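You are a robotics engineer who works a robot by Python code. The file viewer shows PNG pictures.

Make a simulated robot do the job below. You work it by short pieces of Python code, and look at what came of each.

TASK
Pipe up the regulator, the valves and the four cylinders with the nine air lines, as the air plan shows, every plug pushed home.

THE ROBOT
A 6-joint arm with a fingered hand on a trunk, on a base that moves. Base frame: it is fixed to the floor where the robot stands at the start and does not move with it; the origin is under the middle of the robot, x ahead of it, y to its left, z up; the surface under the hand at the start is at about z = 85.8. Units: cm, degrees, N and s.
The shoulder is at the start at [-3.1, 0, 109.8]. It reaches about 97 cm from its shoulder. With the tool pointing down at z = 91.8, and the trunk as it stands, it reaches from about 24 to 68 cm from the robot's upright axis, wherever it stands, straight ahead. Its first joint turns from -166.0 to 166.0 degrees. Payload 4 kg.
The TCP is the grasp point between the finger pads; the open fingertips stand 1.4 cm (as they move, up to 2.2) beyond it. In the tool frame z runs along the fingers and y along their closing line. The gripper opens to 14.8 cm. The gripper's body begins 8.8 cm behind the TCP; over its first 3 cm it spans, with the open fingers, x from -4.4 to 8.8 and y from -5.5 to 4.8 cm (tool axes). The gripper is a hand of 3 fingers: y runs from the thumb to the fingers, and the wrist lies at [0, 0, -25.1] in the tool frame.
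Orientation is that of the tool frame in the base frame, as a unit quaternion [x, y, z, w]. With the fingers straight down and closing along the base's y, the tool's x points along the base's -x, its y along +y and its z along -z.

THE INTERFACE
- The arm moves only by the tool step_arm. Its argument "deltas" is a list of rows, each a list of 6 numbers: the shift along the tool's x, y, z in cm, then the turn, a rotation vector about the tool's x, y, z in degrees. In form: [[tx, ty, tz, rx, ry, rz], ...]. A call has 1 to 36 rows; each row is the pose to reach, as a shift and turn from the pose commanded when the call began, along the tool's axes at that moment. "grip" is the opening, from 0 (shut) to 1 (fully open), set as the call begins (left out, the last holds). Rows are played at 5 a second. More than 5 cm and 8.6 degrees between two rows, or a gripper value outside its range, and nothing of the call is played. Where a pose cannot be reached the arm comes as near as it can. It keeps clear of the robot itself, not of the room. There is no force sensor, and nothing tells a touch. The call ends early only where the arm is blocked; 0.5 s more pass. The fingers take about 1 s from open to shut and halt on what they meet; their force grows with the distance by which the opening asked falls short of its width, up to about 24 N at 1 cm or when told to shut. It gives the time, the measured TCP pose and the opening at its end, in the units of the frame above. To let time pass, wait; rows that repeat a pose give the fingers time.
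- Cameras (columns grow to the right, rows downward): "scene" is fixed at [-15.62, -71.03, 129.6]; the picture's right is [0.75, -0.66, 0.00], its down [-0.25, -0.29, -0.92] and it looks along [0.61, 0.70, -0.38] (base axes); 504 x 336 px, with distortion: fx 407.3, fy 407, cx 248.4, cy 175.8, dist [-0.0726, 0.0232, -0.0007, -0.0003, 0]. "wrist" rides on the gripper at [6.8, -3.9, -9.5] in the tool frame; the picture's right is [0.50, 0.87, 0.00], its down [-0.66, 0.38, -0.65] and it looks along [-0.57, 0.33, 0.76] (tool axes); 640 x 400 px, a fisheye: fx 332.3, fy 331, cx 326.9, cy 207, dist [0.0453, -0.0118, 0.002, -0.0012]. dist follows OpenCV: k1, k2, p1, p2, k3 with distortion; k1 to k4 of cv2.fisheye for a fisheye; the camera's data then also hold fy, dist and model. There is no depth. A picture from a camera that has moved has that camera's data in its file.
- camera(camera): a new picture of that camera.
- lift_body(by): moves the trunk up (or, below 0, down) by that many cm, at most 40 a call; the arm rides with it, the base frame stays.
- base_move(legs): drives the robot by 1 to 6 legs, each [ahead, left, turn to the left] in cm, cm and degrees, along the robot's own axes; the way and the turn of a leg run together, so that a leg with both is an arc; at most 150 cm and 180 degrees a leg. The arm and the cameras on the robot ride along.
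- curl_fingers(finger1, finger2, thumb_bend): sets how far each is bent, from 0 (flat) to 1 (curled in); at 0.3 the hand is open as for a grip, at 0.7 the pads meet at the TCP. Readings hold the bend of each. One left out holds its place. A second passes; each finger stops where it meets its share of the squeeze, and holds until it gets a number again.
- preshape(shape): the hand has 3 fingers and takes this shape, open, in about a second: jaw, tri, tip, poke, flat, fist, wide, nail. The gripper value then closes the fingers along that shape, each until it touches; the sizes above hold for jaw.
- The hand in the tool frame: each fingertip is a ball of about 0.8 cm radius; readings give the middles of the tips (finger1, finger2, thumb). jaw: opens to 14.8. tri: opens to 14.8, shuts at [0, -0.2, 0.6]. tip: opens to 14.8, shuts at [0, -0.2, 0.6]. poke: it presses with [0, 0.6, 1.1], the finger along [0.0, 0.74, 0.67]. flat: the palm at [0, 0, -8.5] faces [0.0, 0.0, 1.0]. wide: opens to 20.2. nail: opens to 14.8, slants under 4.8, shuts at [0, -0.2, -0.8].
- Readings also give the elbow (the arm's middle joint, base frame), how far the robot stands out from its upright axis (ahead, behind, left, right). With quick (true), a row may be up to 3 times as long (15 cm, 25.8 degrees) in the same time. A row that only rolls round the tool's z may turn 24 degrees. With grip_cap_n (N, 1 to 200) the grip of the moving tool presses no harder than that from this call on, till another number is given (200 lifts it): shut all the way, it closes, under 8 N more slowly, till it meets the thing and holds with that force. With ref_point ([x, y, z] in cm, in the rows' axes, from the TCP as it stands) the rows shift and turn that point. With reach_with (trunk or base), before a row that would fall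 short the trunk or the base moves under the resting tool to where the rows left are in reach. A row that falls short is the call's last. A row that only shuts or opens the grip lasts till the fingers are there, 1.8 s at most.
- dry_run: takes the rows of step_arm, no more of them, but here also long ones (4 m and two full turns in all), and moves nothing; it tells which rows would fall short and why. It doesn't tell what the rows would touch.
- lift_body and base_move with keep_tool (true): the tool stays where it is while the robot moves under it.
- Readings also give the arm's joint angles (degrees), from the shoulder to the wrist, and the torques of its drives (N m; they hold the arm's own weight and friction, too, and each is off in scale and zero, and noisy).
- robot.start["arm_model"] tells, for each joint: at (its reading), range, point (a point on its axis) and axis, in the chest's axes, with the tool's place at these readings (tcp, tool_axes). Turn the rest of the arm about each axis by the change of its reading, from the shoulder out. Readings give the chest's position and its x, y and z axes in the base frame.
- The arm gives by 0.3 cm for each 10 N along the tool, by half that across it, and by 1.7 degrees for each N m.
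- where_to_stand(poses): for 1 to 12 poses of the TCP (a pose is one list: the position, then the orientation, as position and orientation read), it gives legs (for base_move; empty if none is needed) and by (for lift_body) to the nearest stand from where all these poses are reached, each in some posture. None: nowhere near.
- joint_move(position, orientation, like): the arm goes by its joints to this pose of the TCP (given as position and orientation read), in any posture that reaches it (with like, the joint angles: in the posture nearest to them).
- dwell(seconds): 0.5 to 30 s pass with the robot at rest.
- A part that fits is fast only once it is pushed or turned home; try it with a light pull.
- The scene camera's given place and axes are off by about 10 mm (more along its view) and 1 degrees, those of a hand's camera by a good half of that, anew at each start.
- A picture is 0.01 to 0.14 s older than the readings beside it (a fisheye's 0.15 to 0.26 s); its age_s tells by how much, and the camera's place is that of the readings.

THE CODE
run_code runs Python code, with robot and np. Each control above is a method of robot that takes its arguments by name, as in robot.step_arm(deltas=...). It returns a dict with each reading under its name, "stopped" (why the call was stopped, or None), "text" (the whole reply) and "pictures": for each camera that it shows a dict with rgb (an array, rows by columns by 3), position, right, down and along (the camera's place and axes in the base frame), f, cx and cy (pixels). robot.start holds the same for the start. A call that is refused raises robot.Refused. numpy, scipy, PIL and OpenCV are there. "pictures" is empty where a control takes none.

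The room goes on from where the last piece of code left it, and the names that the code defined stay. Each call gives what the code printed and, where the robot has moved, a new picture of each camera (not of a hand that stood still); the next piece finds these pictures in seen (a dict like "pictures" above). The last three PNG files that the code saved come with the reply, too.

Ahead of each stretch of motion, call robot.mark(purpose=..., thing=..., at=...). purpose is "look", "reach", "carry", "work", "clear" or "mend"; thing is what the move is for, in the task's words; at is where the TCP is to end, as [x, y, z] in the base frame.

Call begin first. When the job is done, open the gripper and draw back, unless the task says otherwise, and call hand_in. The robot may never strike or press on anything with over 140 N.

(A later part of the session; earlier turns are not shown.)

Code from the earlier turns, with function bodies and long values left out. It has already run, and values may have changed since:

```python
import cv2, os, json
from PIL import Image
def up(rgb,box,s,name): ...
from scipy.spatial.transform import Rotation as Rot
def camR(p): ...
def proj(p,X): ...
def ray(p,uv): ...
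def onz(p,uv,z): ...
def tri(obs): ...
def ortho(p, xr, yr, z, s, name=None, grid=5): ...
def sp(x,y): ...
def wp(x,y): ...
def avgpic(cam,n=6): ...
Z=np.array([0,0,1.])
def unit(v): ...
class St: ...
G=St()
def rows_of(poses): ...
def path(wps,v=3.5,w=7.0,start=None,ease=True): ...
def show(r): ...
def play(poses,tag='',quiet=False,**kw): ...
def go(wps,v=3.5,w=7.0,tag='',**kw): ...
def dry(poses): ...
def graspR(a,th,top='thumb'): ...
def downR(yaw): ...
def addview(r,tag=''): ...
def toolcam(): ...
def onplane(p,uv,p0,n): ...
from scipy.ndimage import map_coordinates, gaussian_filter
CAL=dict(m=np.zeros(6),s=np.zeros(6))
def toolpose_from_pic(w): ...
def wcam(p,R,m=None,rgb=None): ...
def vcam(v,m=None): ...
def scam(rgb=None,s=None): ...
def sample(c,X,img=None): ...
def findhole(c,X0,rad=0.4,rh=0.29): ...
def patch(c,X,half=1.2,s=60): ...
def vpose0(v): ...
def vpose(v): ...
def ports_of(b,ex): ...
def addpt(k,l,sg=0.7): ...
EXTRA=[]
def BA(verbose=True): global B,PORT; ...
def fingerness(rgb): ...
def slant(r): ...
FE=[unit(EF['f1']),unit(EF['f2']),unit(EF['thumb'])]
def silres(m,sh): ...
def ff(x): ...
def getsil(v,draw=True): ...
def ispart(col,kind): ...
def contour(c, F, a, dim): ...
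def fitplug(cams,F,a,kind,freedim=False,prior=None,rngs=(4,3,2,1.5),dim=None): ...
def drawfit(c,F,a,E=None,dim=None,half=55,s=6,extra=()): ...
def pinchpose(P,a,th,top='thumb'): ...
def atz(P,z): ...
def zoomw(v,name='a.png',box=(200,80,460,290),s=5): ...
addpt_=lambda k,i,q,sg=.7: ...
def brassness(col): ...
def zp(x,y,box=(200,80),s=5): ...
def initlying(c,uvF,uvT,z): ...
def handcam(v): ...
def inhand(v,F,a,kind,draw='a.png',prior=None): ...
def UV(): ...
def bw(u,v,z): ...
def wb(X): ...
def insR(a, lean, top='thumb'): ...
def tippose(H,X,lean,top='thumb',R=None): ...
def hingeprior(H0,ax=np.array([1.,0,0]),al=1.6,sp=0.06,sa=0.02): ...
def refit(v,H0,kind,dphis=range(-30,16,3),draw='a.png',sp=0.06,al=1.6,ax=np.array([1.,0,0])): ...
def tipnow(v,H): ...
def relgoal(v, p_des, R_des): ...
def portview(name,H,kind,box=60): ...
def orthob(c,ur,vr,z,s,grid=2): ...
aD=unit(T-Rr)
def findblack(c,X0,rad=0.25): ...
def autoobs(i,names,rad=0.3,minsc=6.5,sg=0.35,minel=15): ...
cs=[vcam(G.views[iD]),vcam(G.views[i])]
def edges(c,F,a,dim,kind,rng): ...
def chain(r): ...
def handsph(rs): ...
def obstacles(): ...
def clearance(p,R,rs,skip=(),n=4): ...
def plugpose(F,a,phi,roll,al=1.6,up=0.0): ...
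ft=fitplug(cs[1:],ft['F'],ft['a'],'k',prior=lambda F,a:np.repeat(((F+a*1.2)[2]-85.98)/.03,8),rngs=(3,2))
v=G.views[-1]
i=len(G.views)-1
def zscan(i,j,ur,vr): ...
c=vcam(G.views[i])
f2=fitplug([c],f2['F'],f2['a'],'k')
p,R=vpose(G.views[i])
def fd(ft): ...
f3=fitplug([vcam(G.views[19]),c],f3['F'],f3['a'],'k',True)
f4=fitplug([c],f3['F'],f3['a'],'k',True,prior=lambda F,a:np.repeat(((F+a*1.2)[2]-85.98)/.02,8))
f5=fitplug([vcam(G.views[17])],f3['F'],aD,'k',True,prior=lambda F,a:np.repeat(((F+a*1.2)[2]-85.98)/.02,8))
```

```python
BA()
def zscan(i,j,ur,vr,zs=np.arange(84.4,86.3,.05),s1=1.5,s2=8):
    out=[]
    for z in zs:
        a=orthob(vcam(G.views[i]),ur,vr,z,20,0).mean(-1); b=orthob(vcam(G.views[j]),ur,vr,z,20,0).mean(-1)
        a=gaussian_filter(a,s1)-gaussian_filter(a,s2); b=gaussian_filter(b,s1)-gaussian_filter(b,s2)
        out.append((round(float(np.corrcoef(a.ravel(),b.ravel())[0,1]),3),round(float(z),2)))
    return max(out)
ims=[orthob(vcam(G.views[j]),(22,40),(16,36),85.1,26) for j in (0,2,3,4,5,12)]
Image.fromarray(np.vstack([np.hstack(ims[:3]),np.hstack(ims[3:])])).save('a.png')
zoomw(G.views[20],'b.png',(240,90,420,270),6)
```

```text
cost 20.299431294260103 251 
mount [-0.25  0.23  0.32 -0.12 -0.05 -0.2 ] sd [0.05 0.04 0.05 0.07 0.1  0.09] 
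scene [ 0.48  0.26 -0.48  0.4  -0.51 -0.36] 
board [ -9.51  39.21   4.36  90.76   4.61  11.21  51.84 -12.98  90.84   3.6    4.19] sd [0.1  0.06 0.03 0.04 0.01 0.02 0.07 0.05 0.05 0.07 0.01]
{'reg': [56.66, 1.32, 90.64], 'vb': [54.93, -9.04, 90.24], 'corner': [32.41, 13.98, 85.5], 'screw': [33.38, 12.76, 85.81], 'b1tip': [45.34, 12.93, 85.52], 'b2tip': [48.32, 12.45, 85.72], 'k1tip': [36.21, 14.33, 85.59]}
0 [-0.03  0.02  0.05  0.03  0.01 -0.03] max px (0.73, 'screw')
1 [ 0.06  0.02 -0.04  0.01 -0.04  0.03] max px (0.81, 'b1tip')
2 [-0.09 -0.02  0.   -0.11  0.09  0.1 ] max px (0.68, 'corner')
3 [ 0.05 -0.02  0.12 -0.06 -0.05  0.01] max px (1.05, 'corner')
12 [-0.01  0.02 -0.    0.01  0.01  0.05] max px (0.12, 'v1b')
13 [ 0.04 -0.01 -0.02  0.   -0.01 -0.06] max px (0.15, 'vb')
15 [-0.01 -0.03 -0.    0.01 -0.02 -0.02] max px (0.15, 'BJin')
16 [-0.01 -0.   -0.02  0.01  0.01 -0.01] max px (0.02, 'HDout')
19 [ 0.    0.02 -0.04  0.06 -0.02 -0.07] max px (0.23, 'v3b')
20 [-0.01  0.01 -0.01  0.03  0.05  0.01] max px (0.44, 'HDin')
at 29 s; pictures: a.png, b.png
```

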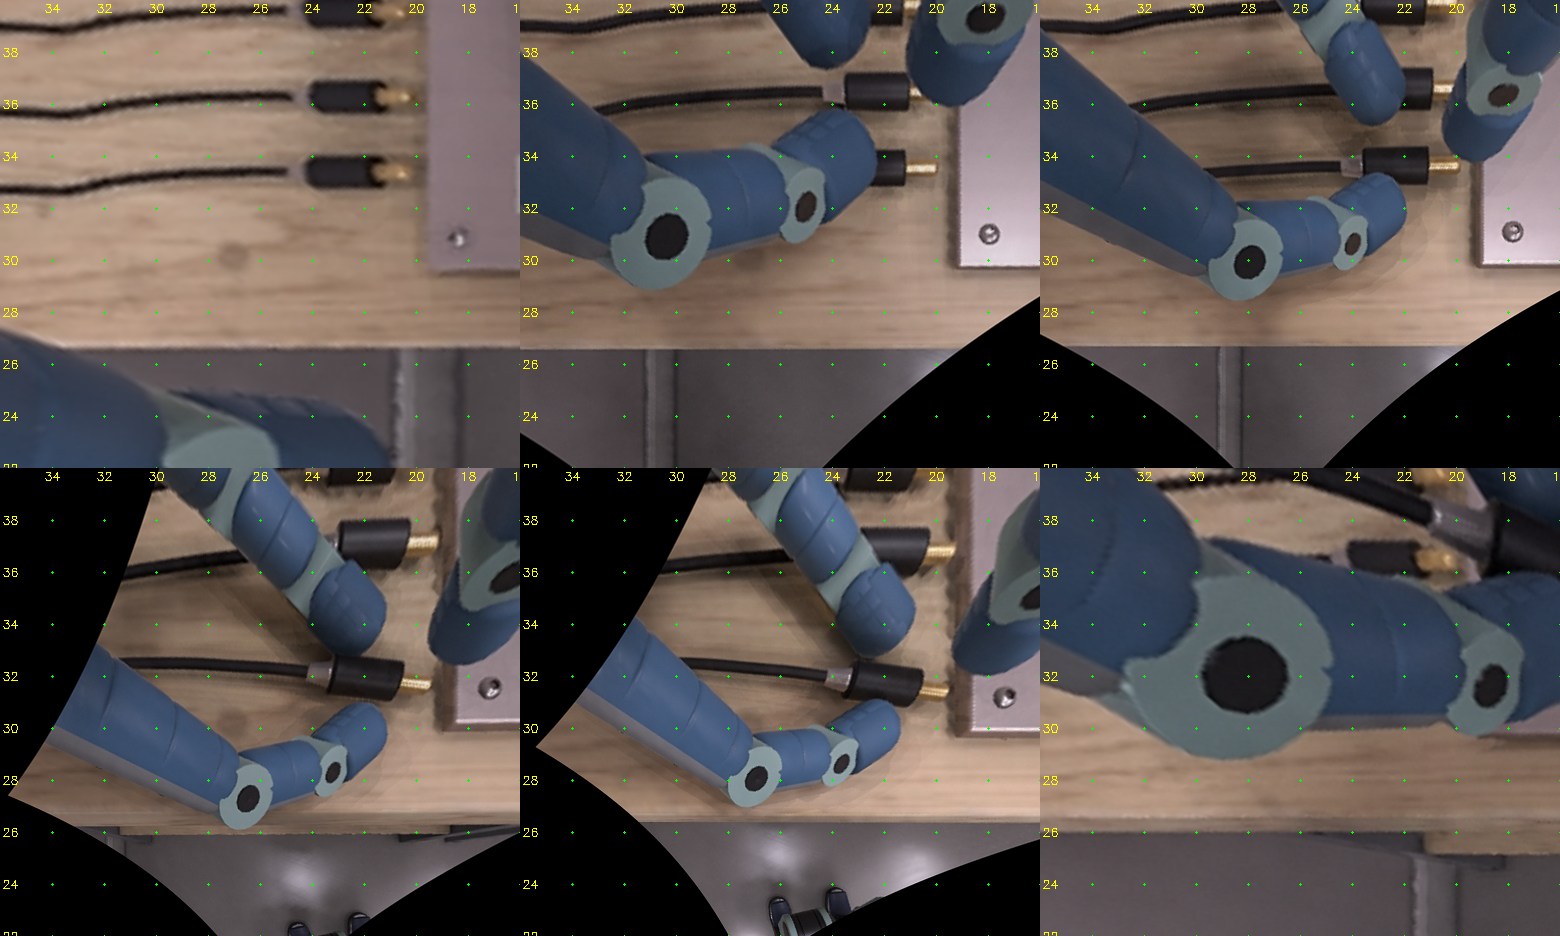

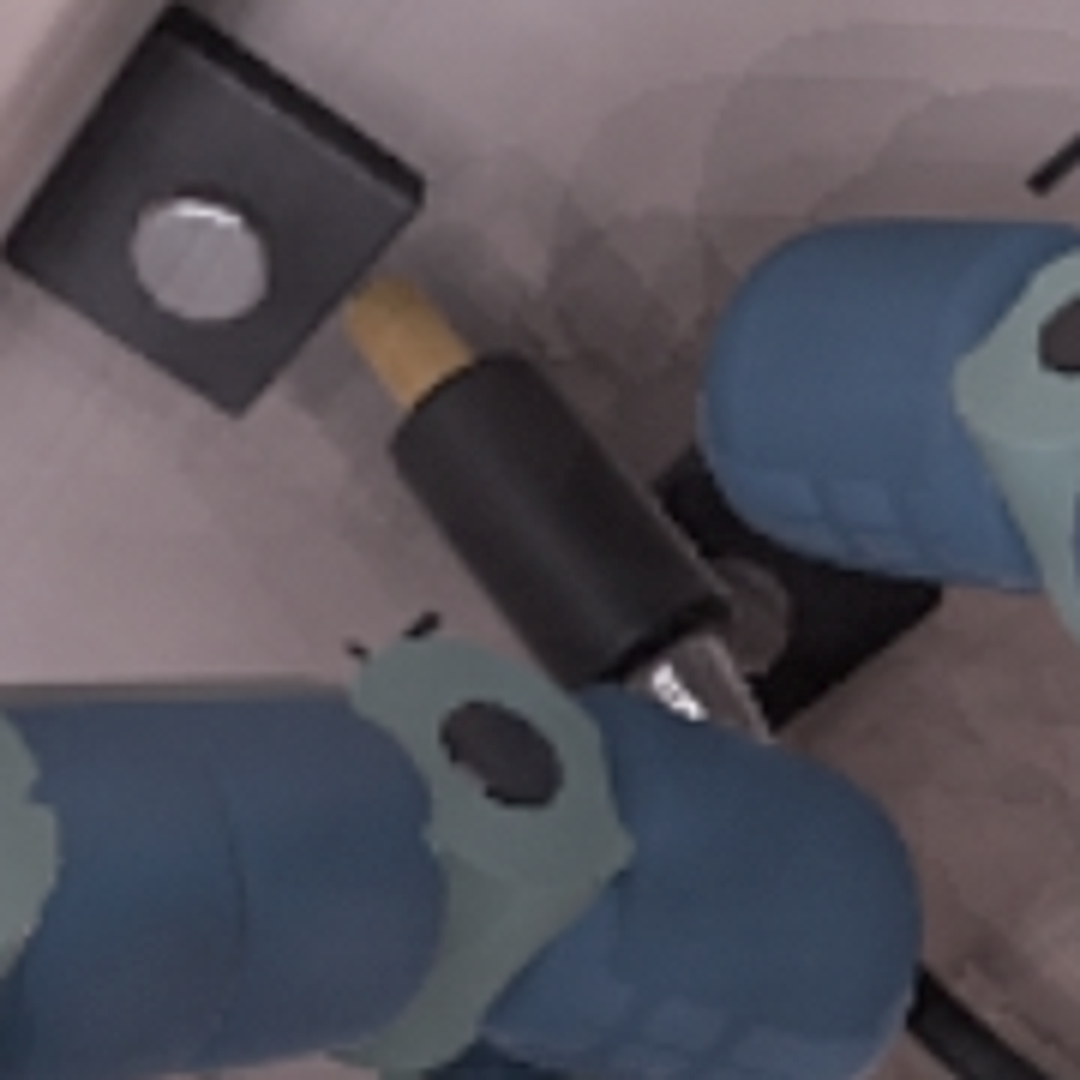

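```python
def rect(c,F,a,s=90):
    w=c['position']-F; w=unit(w-a*(w@a)); n=np.cross(a,w)
    t=np.arange(-3.8,1.8,1/s); q=np.arange(-1.1,1.1,1/s)
    Gd=F+t[None,:,None]*a+q[:,None,None]*n; uv=proj(c,Gd).astype(np.float32)
    im=cv2.remap(c['rgb'],uv[...,0],uv[...,1],cv2.INTER_CUBIC); im=(255*(im/255.)**.7).astype(np.uint8)
    for y in (-.625,.625): im[int(round((y+1.1)*s)),::6]=(0,255,0)
    for x in (-2.33,0,1.2): im[::6,int(round((x+3.8)*s))]=(0,255,0)
    return im
ims=[rect(vcam(G.views[20]),f4['F'],f4['a']),rect(vcam(G.views[19]),f4['F'],f4['a']),rect(vcam(G.views[17]),f5['F'],f5['a']),rect(handcam(G.views[12]),np.array([0,-.25,2.23]),unit([0,-.72,.69])),rect(handcam(G.views[13]),np.array([0,-.37,2.15]),unit([0,-.79,.62])),rect(vcam(G.views[4]),np.array([34.53,15.62,85.6]),unit([-.28,-.96,0]))]
Image.fromarray(np.vstack([np.hstack(ims[:3]),np.hstack(ims[3:])])).save('a.png')
for j,F_ in ((20,f4['F']),(19,f4['F']),(17,f5['F'])): print(np.linalg.norm(vcam(G.views[j])['position']-F_))
p,R=vpose(G.views[20]); print(R.inv().apply(f4['F']-f4['a']*1.6-p),R.inv().apply(f4['a']))
Sa,_=avgpic('scene',4); up(Sa['rgb'],(225,175,295,235),14,'b.png')
```

```text
13.616122062534133
18.74508625276438
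15.28743000231473
[-0.04  0.73  1.1 ] [ 0.04 -0.66  0.75]
at 29 s; pictures: a.png, b.png
```

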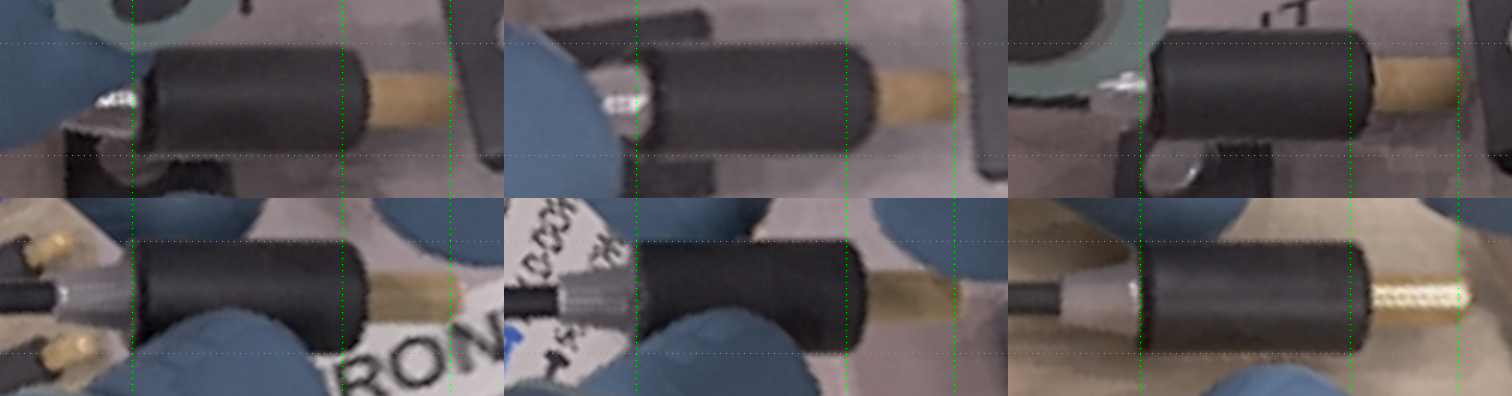

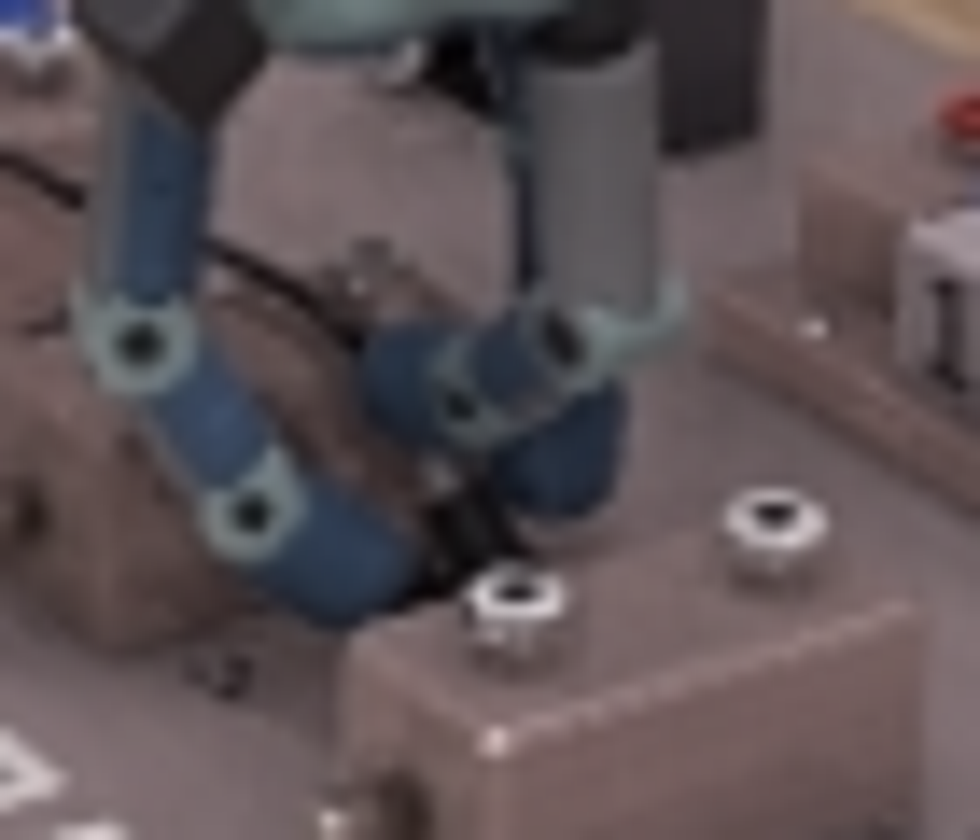

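```python
DIM=dict(rb=0.6,Lb=2.26,rt=0.283,Lt=1.125); ZT=85.2
EXTRA[:]=EXTRA[:1]; BA(False); print(CAL['m'])
xs=[]
for j,F_,a_ in ((12,[.15,-.3,2.0],[-.02,-.7,.72]),(13,[.15,-.45,1.95],[-.02,-.77,.63])):
    h=inhand(G.views[j],F_,a_,'k',None); xs.append((h['F']-h['a']*1.5)[0])
mx=CAL['m'][0]-np.mean(xs)-0.02; print('mount x from pinch',mx)
EXTRA.append(lambda m,P:(m[0]-mx)/0.07); BA(); U,V=UV()
c=vcam(G.views[20]); f2=fitplug([c],f4['F'],f4['a'],'k'); print(wb(f2['F']),wb(f2['a']),'tip z',(f2['F']+f2['a']*1.125)[2],f2['rms'])
p,R=vpose(G.views[20]); print(R.inv().apply(f2['F']-f2['a']*1.55-p),R.inv().apply(f2['a']))
```

```text
[-0.16  0.18  0.28 -0.13 -0.08 -0.2 ]
in hand F [ 0.38 -0.45  1.68] a [-0.01 -0.72  0.7 ] phi 45.8 sd [0.02 0.01 0.04 0.02 0.01] [43] rms 0.46 | pinch along -1.41 up -0.19 dist [0.89, 1.74, 1.93]
in hand F [ 0.4  -0.58  1.57] a [-0.   -0.79  0.61] phi 52.1 sd [0.03 0.02 0.04 0.02 0.02] [44] rms 0.51 | pinch along -1.46 up -0.21 dist [0.88, 1.75, 1.72]
mount x from pinch -0.5677928292130566
cost 25.44963408829624 251 
mount [-0.28  0.24  0.33 -0.12 -0.04 -0.21] sd [0.07 0.04 0.06 0.07 0.1  0.09] 
scene [ 0.53  0.28 -0.49  0.4  -0.51 -0.36] 
board [ -9.51  39.24   4.37  90.75   4.61  11.2   51.86 -12.97  90.83   3.59   4.19] sd [0.1  0.07 0.04 0.04 0.01 0.02 0.08 0.05 0.05 0.07 0.01]
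{'reg': [56.68, 1.33, 90.64], 'vb': [54.95, -9.03, 90.23], 'corner': [32.44, 13.98, 85.49], 'screw': [33.41, 12.76, 85.81], 'b1tip': [45.36, 12.94, 85.52], 'b2tip': [48.34, 12.45, 85.71], 'k1tip': [36.24, 14.33, 85.59]}
0 [-0.03  0.02  0.05  0.03  0.01 -0.03] max px (0.73, 'screw')
1 [ 0.06  0.02 -0.04  0.01 -0.05  0.04] max px (0.81, 'b1tip')
2 [-0.09 -0.02  0.01 -0.11  0.09  0.1 ] max px (0.69, 'corner')
3 [ 0.05 -0.02  0.13 -0.07 -0.05  0.01] max px (1.05, 'corner')
12 [-0.01  0.02  0.    0.01  0.    0.05] max px (0.12, 'v1b')
13 [ 0.03 -0.01 -0.03  0.   -0.01 -0.06] max px (0.15, 'vb')
15 [-0.01 -0.04 -0.01  0.01 -0.01 -0.02] max px (0.15, 'BJin')
16 [-0.01 -0.   -0.02  0.02  0.01 -0.01] max px (0.03, 'HDout')
19 [ 0.    0.02 -0.03  0.06 -0.02 -0.07] max px (0.22, 'v3b')
20 [-0.01  0.01 -0.01  0.04  0.05  0.01] max px (0.44, 'HDin')
[41.85 -6.29 86.66] [ 0.13 -0.73 -0.67] tip z 85.90711078866671 0.5395256136256983
[-0.12  0.74  1.25] [ 0.03 -0.66  0.75]
at 29 s; pictures: none, as the robot has not moved
```

```python
EXTRA_old=list(EXTRA); EXTRA[:]=[]
BA()
def symm(m,P):
    c=wcam(np.zeros(3),Rot.identity(),m)
    return [(proj(c,FE[1]*1.8+Z*.6)[0]-322.8)/.7,(proj(c,FE[1]*8.2+Z*.6)[0]-323.3)/.7]
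print(symm(CAL['m'],0))
for j,F_,a_ in ((12,[.15,-.3,2.0],[-.02,-.7,.72]),(13,[.15,-.45,1.95],[-.02,-.77,.63])):
    h=inhand(G.views[j],F_,a_,'k',None)
```

```text
cost 18.059318388914 244 
mount [-0.08  0.2   0.25 -0.13 -0.09 -0.21] sd [0.29 0.06 0.08 0.07 0.1  0.1 ] 
scene [ 0.21  0.13 -0.39  0.4  -0.54 -0.37] 
board [ -9.53  39.06   4.37  90.8    4.62  11.23  51.71 -13.01  90.88   3.6    4.2 ] sd [0.1  0.27 0.06 0.05 0.02 0.03 0.27 0.06 0.06 0.07 0.01]
{'reg': [56.55, 1.32, 90.69], 'vb': [54.81, -9.06, 90.28], 'corner': [32.25, 14.0, 85.52], 'screw': [33.22, 12.78, 85.84], 'b1tip': [45.21, 12.96, 85.55], 'b2tip': [48.19, 12.47, 85.75], 'k1tip': [36.06, 14.35, 85.61]}
0 [-0.05  0.03  0.07  0.03  0.01 -0.03] max px (0.73, 'screw')
1 [ 0.05  0.01 -0.04  0.01 -0.04  0.01] max px (0.81, 'b1tip')
2 [-0.09 -0.01 -0.01 -0.1   0.1   0.09] max px (0.67, 'corner')
3 [ 0.05 -0.02  0.1  -0.05 -0.04 -0.  ] max px (1.07, 'corner')
12 [-0.02  0.01 -0.01  0.01  0.02  0.05] max px (0.12, 'v1b')
13 [ 0.04  0.   -0.01  0.   -0.01 -0.04] max px (0.14, 'vb')
15 [-0.   -0.02  0.01  0.01 -0.02 -0.01] max px (0.12, 'BJin')
16 [-0.    0.01 -0.    0.01  0.    0.  ] max px (0.01, 'HDout')
19 [ 0.01  0.01 -0.05  0.05 -0.01 -0.08] max px (0.23, 'v3b')
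20 [ 0.   -0.01 -0.02  0.03  0.06 -0.  ] max px (0.42, 'HDin')
[np.float64(-1.8196937707658176), np.float64(-1.1994357474018866)]
in hand F [ 0.45 -0.43  1.65] a [-0.01 -0.72  0.7 ] phi 45.8 sd [0.02 0.01 0.04 0.02 0.01] [43] rms 0.46 | pinch along -1.38 up -0.20 dist [0.81, 1.81, 1.94]
in hand F [ 0.48 -0.56  1.53] a [-0.   -0.79  0.61] phi 52.1 sd [0.03 0.02 0.04 0.02 0.02] [44] rms 0.51 | pinch along -1.43 up -0.23 dist [0.81, 1.83, 1.72]
at 29 s; pictures: none, as the robot has not moved
```

```python
EXTRA[:]=[symm]; BA(False); print(CAL['m']); U,V=UV()
D1=dict(rb=0.6,Lb=2.26,rt=0.283,Lt=1.125); D2={k:x*1.06 for k,x in D1.items()}
tl=[]
for j,F_,a_,hand in ((12,[.15,-.3,2.0],[-.02,-.7,.72],1),(13,[.15,-.45,1.95],[-.02,-.77,.63],1),(19,f4['F'],f4['a'],0),(4,[34.53,15.62,85.6],[-.28,-.96,0],0)):
    v=G.views[j]; p,R=vpose(v); sc_=scam(v['s']['rgb']); c=vcam(v)
    if hand: F_=p+R.apply(F_); a_=R.apply(a_)
    fs=[fitplug([c],F_,a_,'k',dim=D) for D in (D1,D2)]
    uv0=np.round(proj(sc_,fs[0]['F'])).astype(int)-16
    im=np.array(Image.fromarray(v['s']['rgb']).crop((*uv0,*(uv0+32))).resize((640,640),Image.BICUBIC)); im=(255*(im/255.)**.7).astype(np.uint8)
    for f_,col in zip(fs,((0,255,0),(255,0,255))):
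        print(j,f_['F'],f_['a'])
        for q in proj(sc_,contour(sc_,f_['F'],f_['a'],f_['dim'])[0]): cv2.circle(im,tuple(int(t) for t in (q-uv0+.5)*20),2,col,-1)
    for t in v['tips']: cv2.circle(im,tuple(int(x) for x in (proj(sc_,p+R.apply(t))-uv0+.5)*20),int(20*407*.8/np.linalg.norm(p-sc_['position'])),(255,255,0),1)
    tl.append(im)
Image.fromarray(np.vstack([np.hstack(tl[:2]),np.hstack(tl[2:])])).save('a.png')
```

```text
[-0.17  0.2   0.26 -0.13 -0.09 -0.21]
12 [30.03  5.67 96.32] [-0.12 -0.71 -0.69]
12 [30.42  5.8  95.69] [-0.11 -0.71 -0.7 ]
13 [36.99 -7.28 95.03] [-0.05 -0.13 -0.99]
13 [37.44 -6.76 94.69] [-0.04 -0.13 -0.99]
19 [ 40.07 -13.19  86.87] [ 0.02 -0.73 -0.68]
19 [ 40.46 -13.01  85.81] [ 0.02 -0.73 -0.68]
4 [34.27 15.85 85.99] [-0.3  -0.95  0.02]
4 [34.6  15.45 85.38] [-0.32 -0.95  0.05]
at 29 s; pictures: a.png
```

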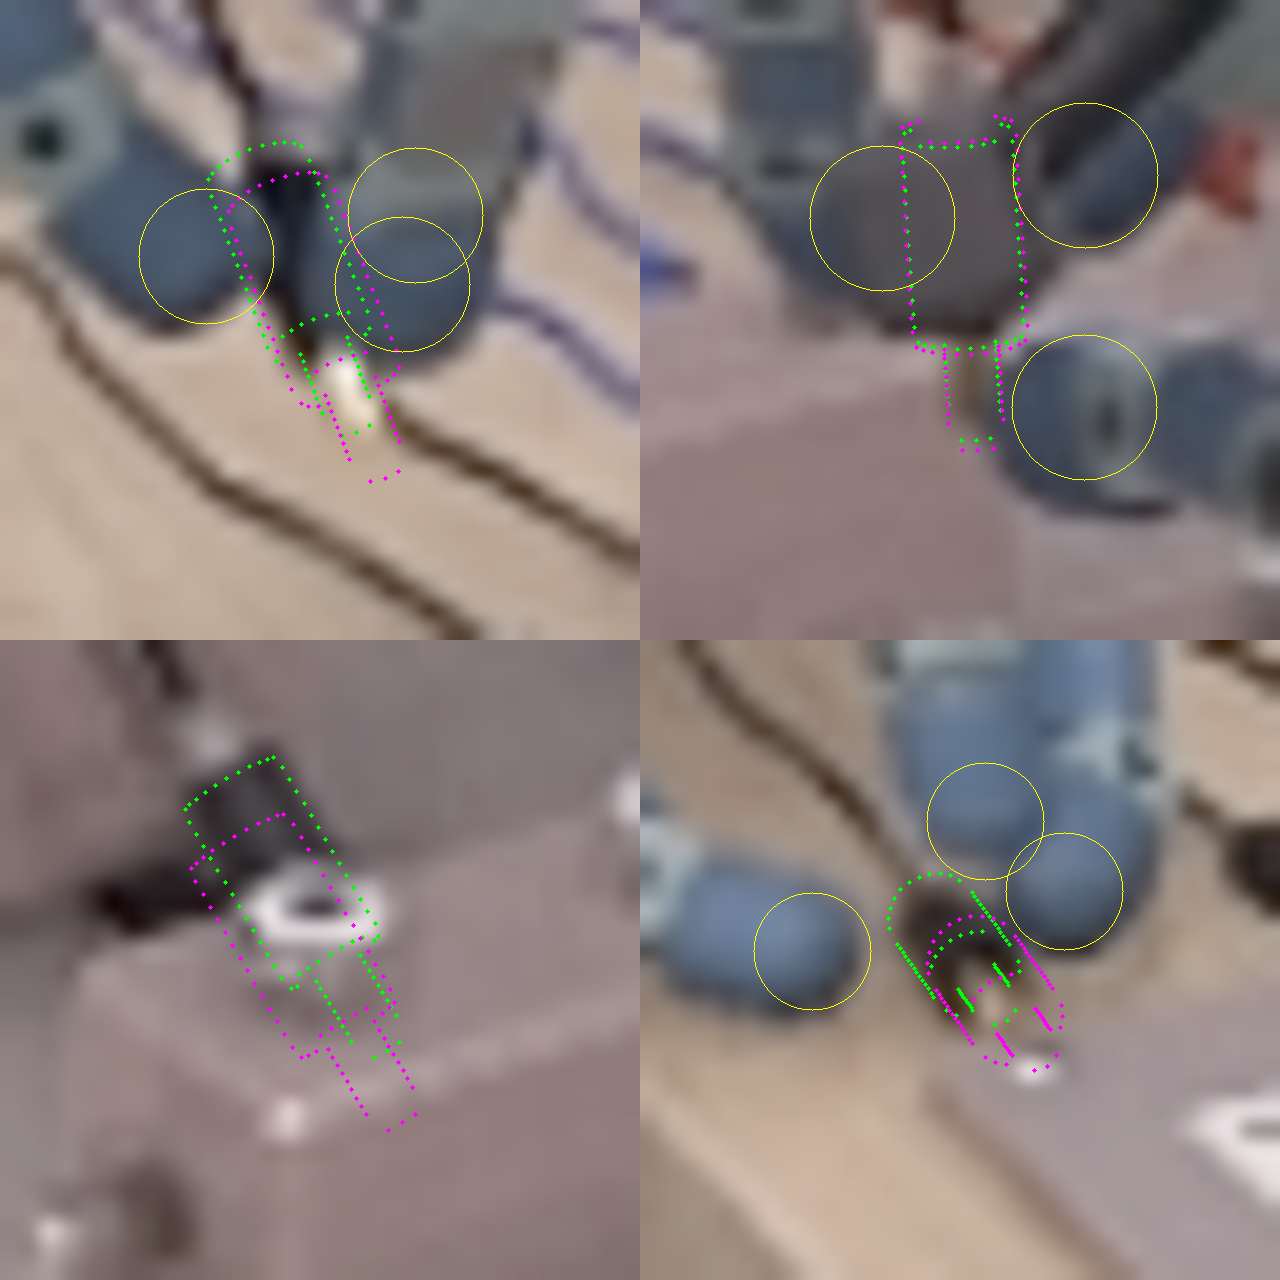

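```python
DIM=dict(D1); ZT=85.25
v=G.views[20]; c=vcam(v); f2=fitplug([c],f4['F'],f4['a'],'k'); p,R=vpose(v)
Pp=R.inv().apply(f2['F']-f2['a']*1.5-p); print(Pp)
PINA=np.array([0.3,0.5,0.58])
pn=p+R.apply(Pp-PINA); print(clearance(pn,R,[2.3,2.3,'curl']))
r=go([relgoal(v,pn,R)],v=.5,tag='d')
r=robot.curl_fingers(finger1=0.70,finger2=0.70,thumb_bend=0.93); show(r); v=addview(r,'pinch')
H=inhand(v,PINA+R.inv().apply(f2['a'])*1.5,R.inv().apply(f2['a']),'k')
```

```text
[-0.01  0.67  1.21]
[(0.23, 'f2.1', 'BJ'), (0.56, 'f1.2', 'BJfoot'), (0.83, 'f1.2', 'board'), (1.26, 'f1.0', 'c_BJin')]
t 29.6 pos [40.08, -12.66, 88.36] err [-0.26 -0.12 -0.06] rot err [-0.1   0.46 -0.09] gap 1.68 stopped None
  tips [[2.05, 1.12, 0.63], [-1.95, 1.14, 0.61], [0.01, 1.66, -1.81]] bend [0.62, 0.62, 0.87] 
  q [13.5, 19.9, 0.0, 120.6, -8.2, 24.6, -93.8] tau [0.2, -16.32, -0.18, -4.49, 0.1, -0.25, -0.01]
t 30.9 pos [40.09, -12.7, 88.36] err [-0.25 -0.16 -0.06] rot err [-0.22  0.24 -0.08] gap 2.33 stopped None
  tips [[0.69, 0.33, 0.6], [-0.57, 0.12, 0.59], [0.03, 2.32, -2.65]] bend [0.7, 0.71, 0.96] 
  q [13.6, 19.9, 0.0, 120.6, -8.1, 24.6, -94.0] tau [-0.61, -15.95, -0.01, -4.74, 0.29, -0.03, -0.01]
in hand F [ 0.28 -0.42  1.78] a [-0.05 -0.68  0.73] phi 42.7 sd [1.  1.  1.  0.5 0.5] [0] rms 0.00 | pinch along -1.30 up 0.33 dist [0.41, 1.0, 1.11]
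at 31 s; pictures: scene, wrist, a.png
```

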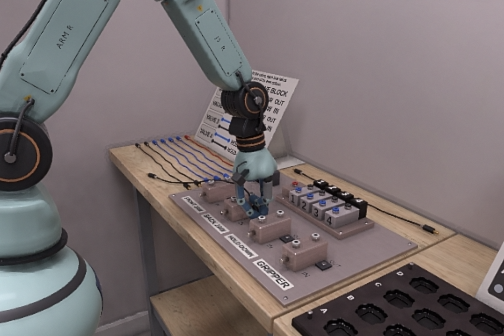

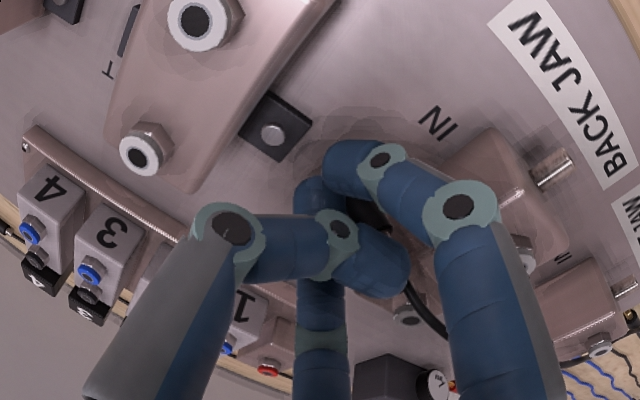

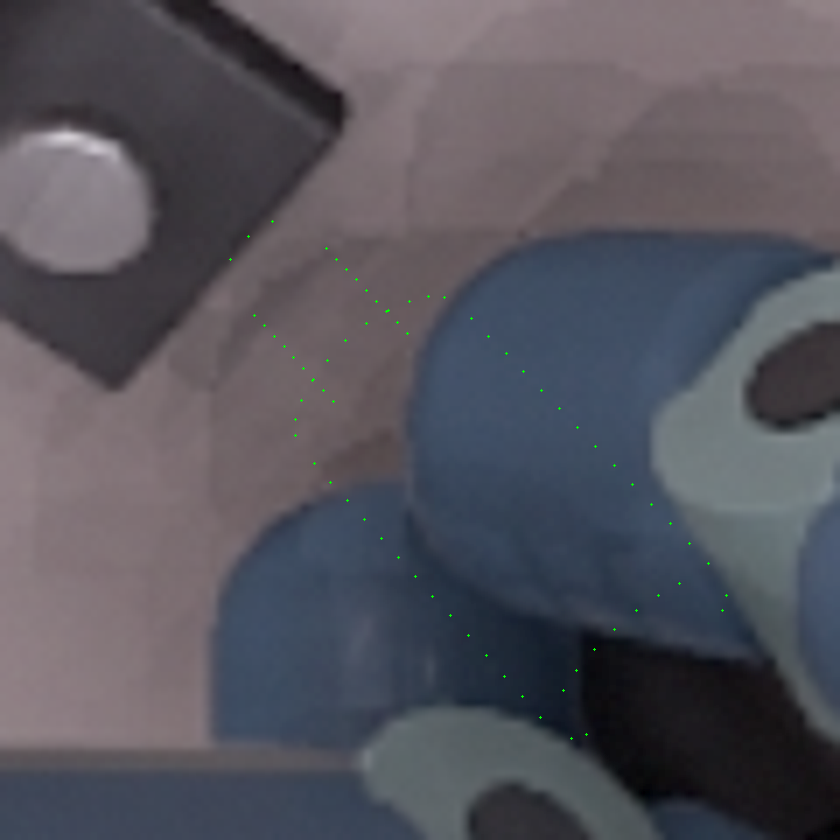

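```python
a=zoomw(G.views[-2],None,(230,90,470,330),3); b=zoomw(G.views[-1],None,(230,90,470,330),3)
Image.fromarray(np.hstack([a,b])).save('a.png')
Sa,_=avgpic('scene',4); up(Sa['rgb'],(215,170,295,240),12,'b.png')
```

```text
at 31 s; pictures: a.png, b.png
```

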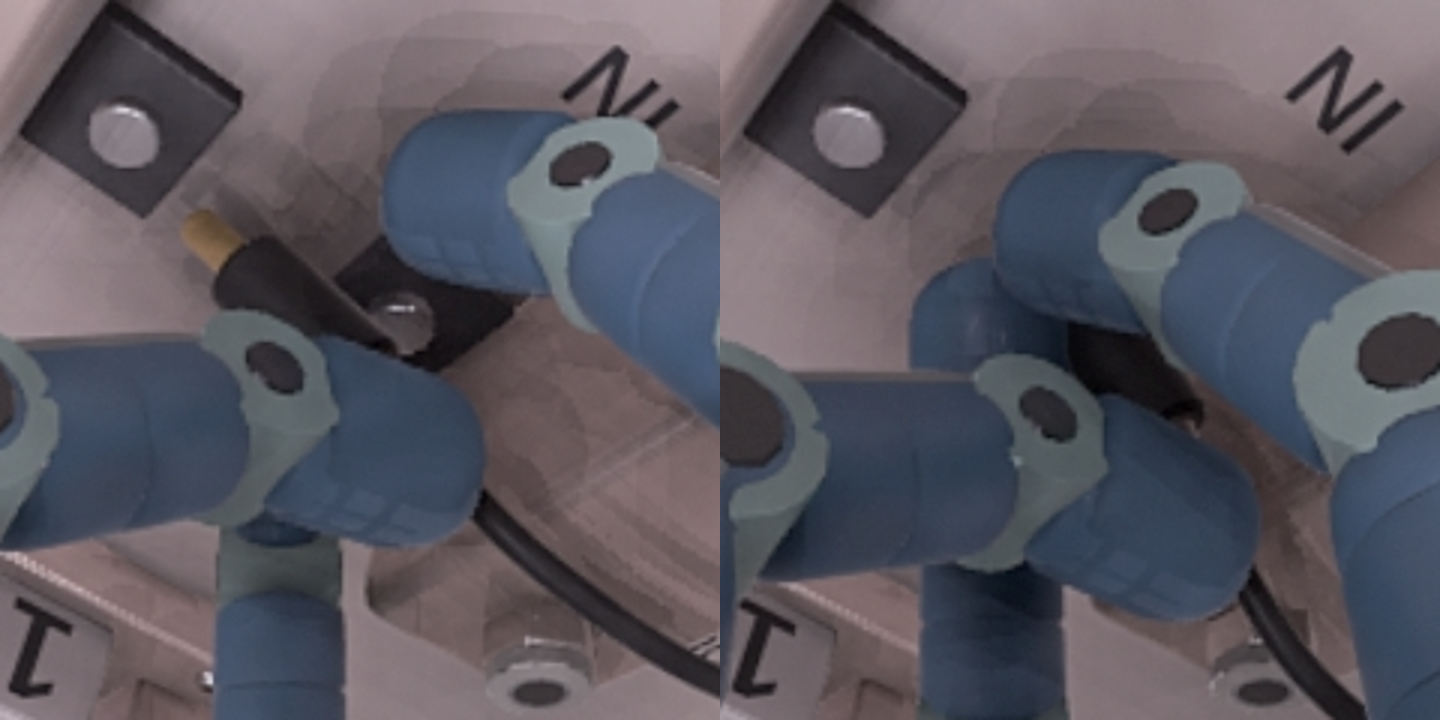

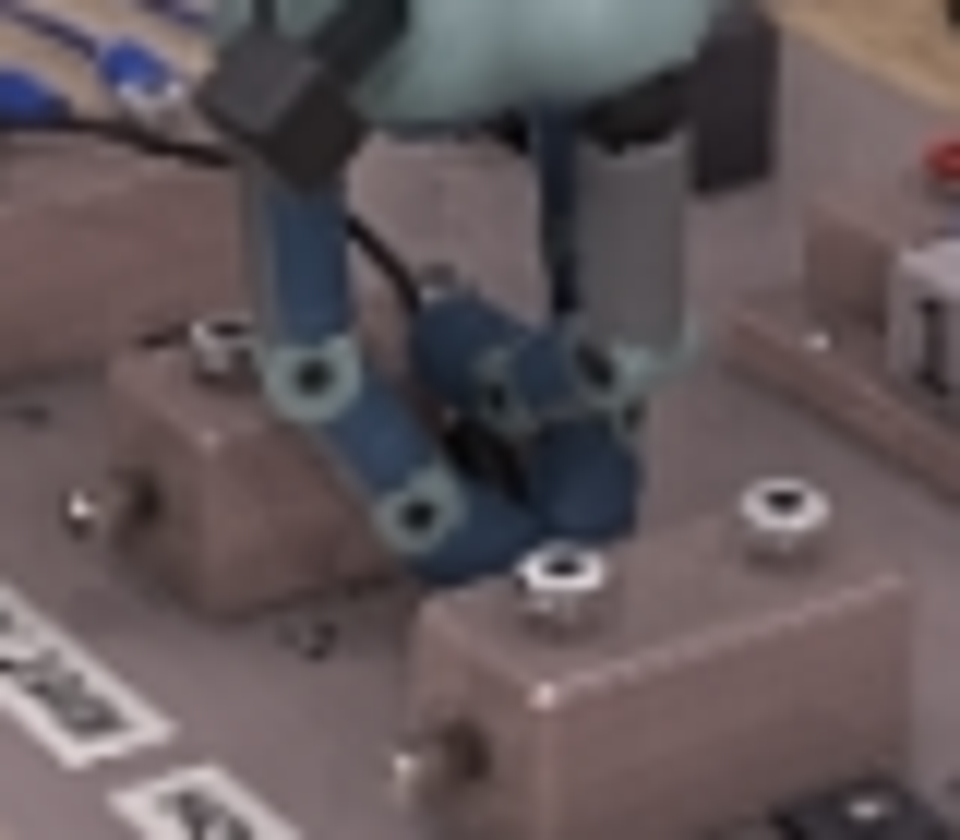

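```python
r=robot.curl_fingers(finger1=0.635,finger2=0.635); show(r)
r=go([(G.p+Z*5-V*.3-U*.2,G.R)],v=2,tag='up')
r=robot.curl_fingers(thumb_bend=0.64); show(r)
r=robot.dwell(seconds=0.5); v=addview(r,'look')
zoomw(v,'a.png',(230,50,470,290),4); up(v['s']['rgb'],(140,150,300,250),8,'b.png')
```

```text
t 32.5 pos [40.1, -12.64, 88.36] err [-0.24 -0.1  -0.06] rot err [-0.22  0.35 -0.09] gap 2.77 stopped None
  tips [[1.8, 1.08, 0.61], [-1.79, 1.07, 0.62], [0.02, 2.44, -3.02]] bend [0.63, 0.63, 0.95] 
  q [13.5, 19.9, 0.0, 120.6, -8.3, 24.6, -93.6] tau [0.66, -16.18, -0.05, -4.65, -0.16, -0.17, 0.05]
t 33.8 pos [40.15, -12.8, 93.37] err [ 0.06  0.   -0.05] rot err [-0.21  0.23 -0.19] gap 2.41 stopped None
  tips [[1.8, 1.08, 0.61], [-1.79, 1.07, 0.62], [0.03, 2.39, -2.62]] bend [0.63, 0.63, 0.94] 
  q [14.2, 13.7, 0.0, 119.5, -6.2, 31.7, -96.6] tau [0.92, -15.6, -0.19, -5.19, -0.1, -0.04, -0.02]
t 35.1 pos [39.99, -12.94, 93.46] err [-0.1  -0.14  0.04] rot err [-0.22  0.35 -0.09] gap 1.81 stopped None
  tips [[1.8, 1.08, 0.61], [-1.79, 1.07, 0.62], [0.02, -1.65, 0.39]] bend [0.63, 0.63, 0.63] 
  q [14.2, 13.7, 0.0, 119.6, -6.2, 31.7, -96.6] tau [0.72, -15.04, -0.28, -5.55, -0.13, -0.18, 0.05]
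at 36 s; pictures: scene, wrist, a.png, b.png
```

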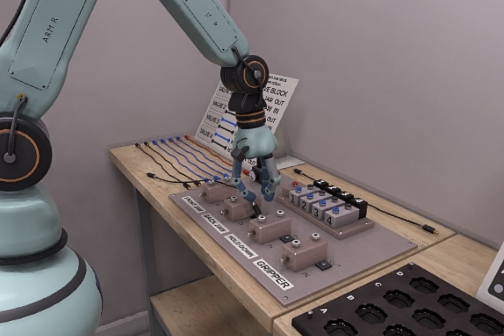

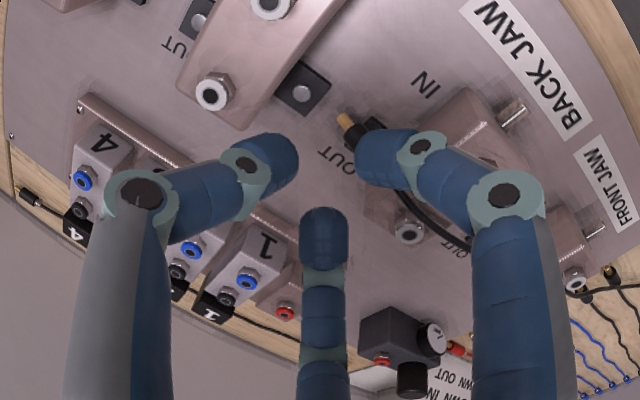

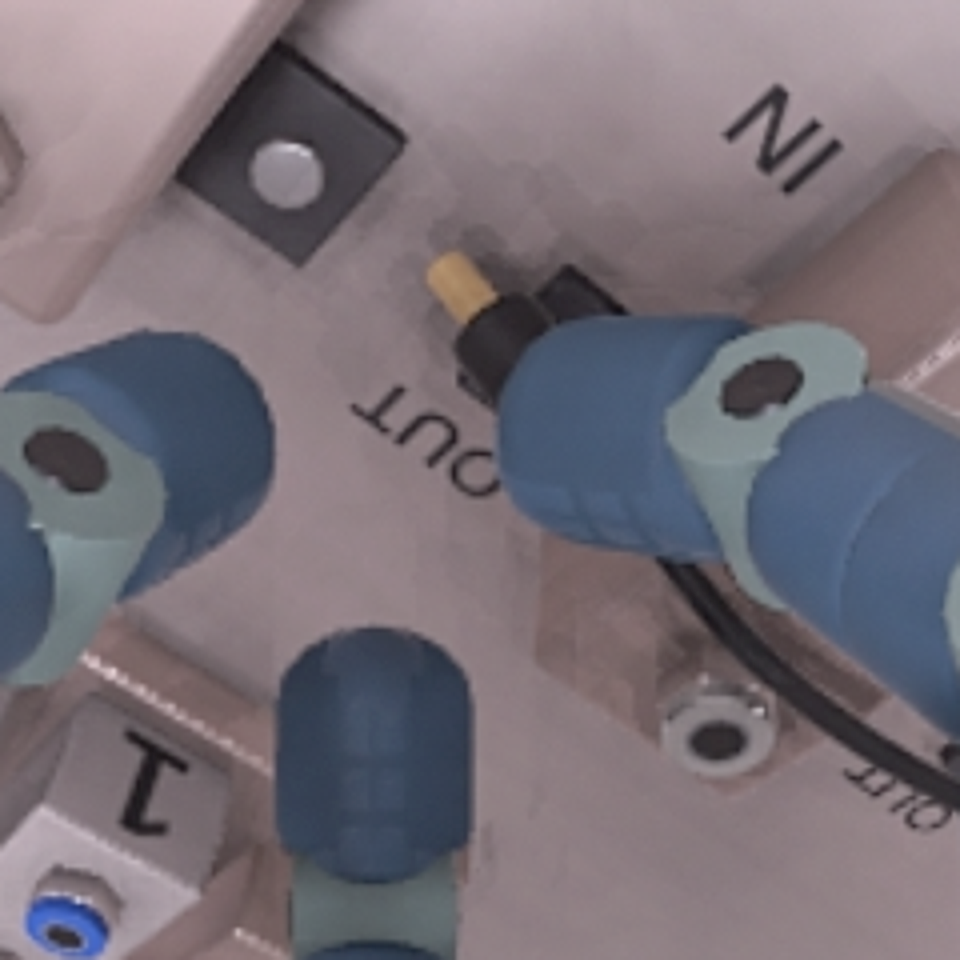

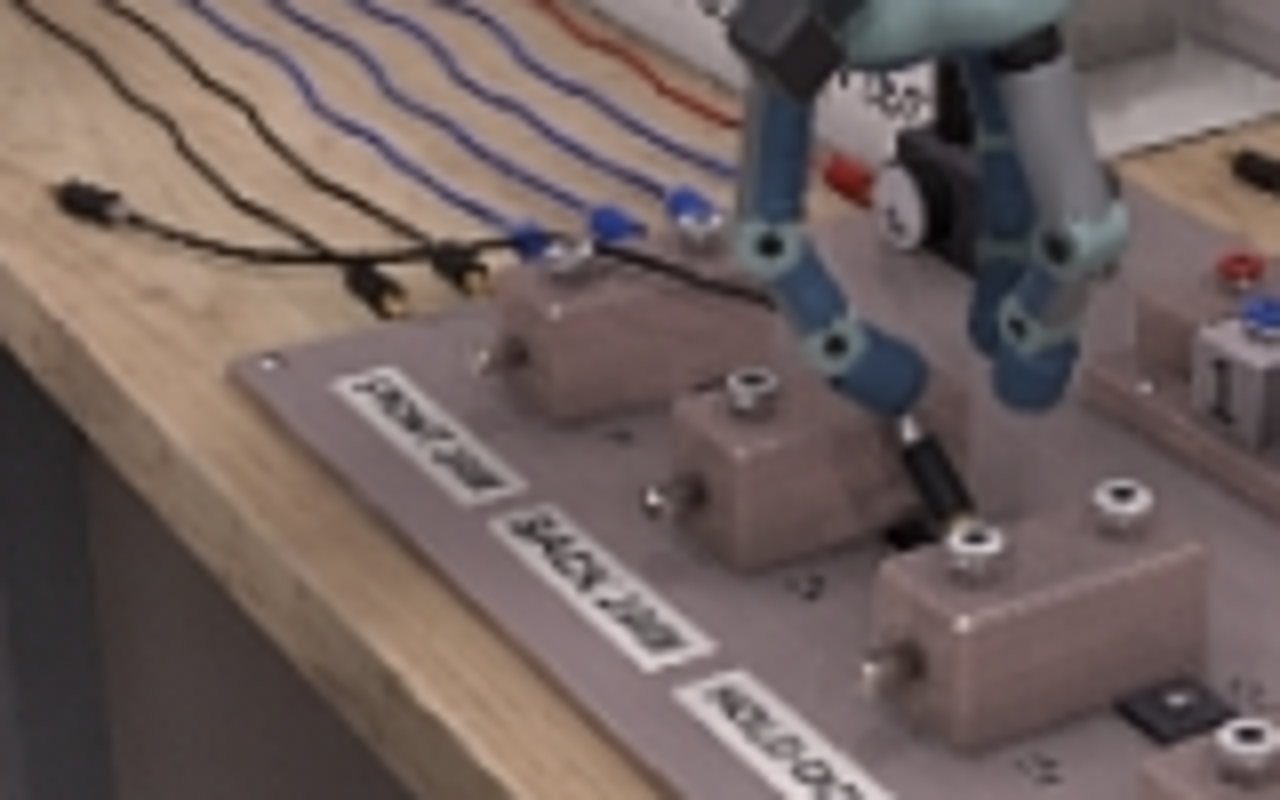

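```python
i=len(G.views)-1; t=autoobs(i,['HDout','HDin','BJout','v4b','v1b','v2b','vb','v1k','v2k','FJin'],.4); BA(False); U,V=UV()
v=G.views[i]; c=vcam(v); Sa,_=avgpic('scene',4); sc_=scam(Sa['rgb'])
Fq,e=tri([(c,zp(500,340,(230,50),4)),(sc_,zp(953,510,(140,150),8))]); print(wb(Fq),e)
Tq=onz(c,zp(452,272,(230,50),4),Fq[2]-.85); Rq=Fq-unit(Tq-Fq)*2.26
f2=fitplug([c,sc_],Fq,unit(Tq-Fq),'k',rngs=(4,3,2,2)); print(wb(f2['F']),wb(f2['a']),f2['sd'],f2['n'],f2['rms'])
Image.fromarray(np.hstack([drawfit(c,f2['F'],f2['a'],f2['E'][0],None,48,7),drawfit(sc_,f2['F'],f2['a'],f2['E'][1],None,16,21)])).save('a.png'); Image.fromarray(t).save('b.png')
PINF=np.array([0.15,0.6,0.62])
for phi in (30,35,40):
    for roll in (-10,0,10,20):
        p,R=plugpose(f2['F'],f2['a'],phi,roll,1.5); print(phi,roll,clearance(p,R,[2.1,2.1,1.9],n=3))
```

```text
[41.49 -5.24 87.96] [0.02357154756638726, 0.023571547566389902]
[41.47 -5.35 87.83] [ 0.09 -0.7  -0.71] [0.02 0.01 0.04 0.02 0.01] [32, 37] 0.8074355864427317
30 -10 [(-0.9, 'f2.2', 'BJ'), (0.39, 'f2.1', 'c_BJout'), (1.09, 'f1.1', 'c_BJin')]
30 0 [(-0.65, 'f2.2', 'BJ'), (0.5, 'f1.1', 'c_BJin'), (0.7, 'f2.1', 'c_BJout')]
30 10 [(-0.66, 'f1.1', 'BJ'), (-0.07, 'f1.1', 'c_BJin'), (1.01, 'f2.1', 'c_BJout')]
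30 20 [(-1.04, 'f1.1', 'BJ'), (-0.61, 'f1.1', 'c_BJin'), (1.36, 'th.1', 'HD')]
35 -10 [(-0.87, 'f2.2', 'BJ'), (0.48, 'f2.1', 'c_BJout'), (1.22, 'th.1', 'HD')]
35 0 [(-0.56, 'f2.2', 'BJ'), (0.79, 'f1.1', 'c_BJin'), (0.81, 'f2.1', 'c_BJout')]
35 10 [(-0.54, 'f1.1', 'BJ'), (0.2, 'f1.1', 'c_BJin'), (1.05, 'th.1', 'HD')]
35 20 [(-0.93, 'f1.1', 'BJ'), (-0.32, 'f1.1', 'c_BJin'), (1.0, 'th.1', 'HD')]
40 -10 [(-0.83, 'f2.2', 'BJ'), (0.58, 'f2.1', 'c_BJout'), (0.89, 'th.1', 'HD')]
40 0 [(-0.45, 'f2.2', 'BJ'), (0.79, 'th.1', 'HD'), (0.93, 'f2.1', 'c_BJout')]
40 10 [(-0.4, 'f1.1', 'BJ'), (0.5, 'f1.1', 'c_BJin'), (0.71, 'th.1', 'HD')]
40 20 [(-0.82, 'f1.1', 'BJ'), (-0.07, 'f1.1', 'c_BJin'), (0.67, 'th.1', 'HD')]
at 36 s; pictures: a.png, b.png
```

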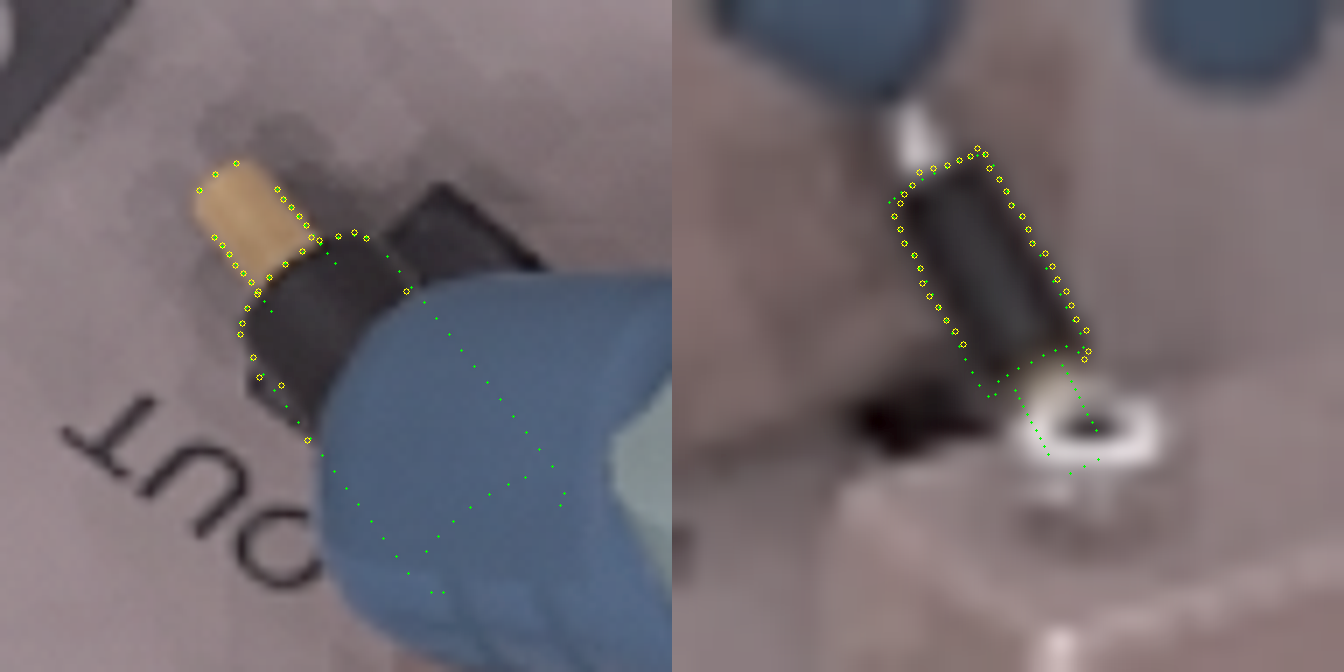

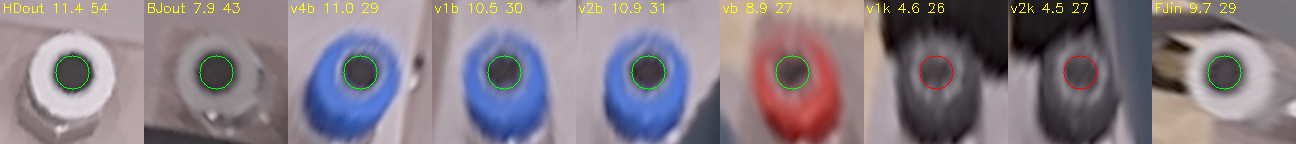

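```python
for al in (1.2,1.4):
  for phi in (40,44,48,52):
    out=[]
    for roll in (0,3,6,9,12):
        p,R=plugpose(f2['F'],f2['a'],phi,roll,al); cl=clearance(p,R,[1.95,1.95,1.7],n=2); out.append((cl[0][0],roll,cl))
    print(al,phi,max(out))
```

```text
1.2 40 (-0.02, 6, [(-0.02, 'f2.2', 'BJ'), (0.61, 'th.1', 'HD')])
1.2 44 (0.07, 6, [(0.07, 'f2.2', 'BJ'), (0.39, 'th.1', 'HD')])
1.2 48 (0.17, 6, [(0.17, 'f2.2', 'BJ'), (0.21, 'th.1', 'HD')])
1.2 52 (-0.06, 0, [(-0.06, 'th.1', 'HD'), (0.0, 'f2.2', 'BJ')])
1.4 40 (-0.11, 6, [(-0.11, 'f2.2', 'BJ'), (0.8, 'th.1', 'HD')])
1.4 44 (-0.01, 6, [(-0.01, 'f2.2', 'BJ'), (0.57, 'th.1', 'HD')])
1.4 48 (0.09, 6, [(0.09, 'f2.2', 'BJ'), (0.39, 'th.1', 'HD')])
1.4 52 (0.1, 6, [(0.1, 'th.1', 'HD'), (0.2, 'f2.2', 'BJ')])
at 36 s; pictures: none, as the robot has not moved
```

```python
p,R=plugpose(f2['F'],f2['a'],43,6,1.4)
r=go([(p+Z*1.8-V*.5,R),(p,R)],v=1.5,tag='d')
v=G.views[-1]; c=vcam(v); pp,RR=vpose(v)
f3=fitplug([c],f2['F'],f2['a'],'k'); print(wb(f3['F']),wb(f3['a']),f3['n'],f3['rms']); print('pinch pt in tool',RR.inv().apply(f3['F']-f3['a']*1.4-pp),RR.inv().apply(f3['a']))
Image.fromarray(drawfit(c,f3['F'],f3['a'],f3['E'][0],None,70,6)).save('a.png')
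```

```text
t 36.8 pos [39.91, -11.77, 89.56] err [-0.18 -0.04  0.09] rot err [-0.27  0.02  0.05] gap 2.0 stopped None
  tips [[1.8, 1.08, 0.61], [-1.79, 1.07, 0.62], [0.05, -1.91, 0.58]] bend [0.63, 0.63, 0.64] 
  q [15.1, 18.8, 0.0, 119.4, 2.6, 28.8, -101.0] tau [0.73, -16.54, -0.06, -4.11, 0.09, -0.12, -0.01]
[41.43 -5.29 87.67] [ 0.1  -0.72 -0.69] [56] 0.8342403935119453
pinch pt in tool [0.15 0.72 0.83] [-0.01 -0.7   0.71]
at 37 s; pictures: scene, wrist, a.png
```

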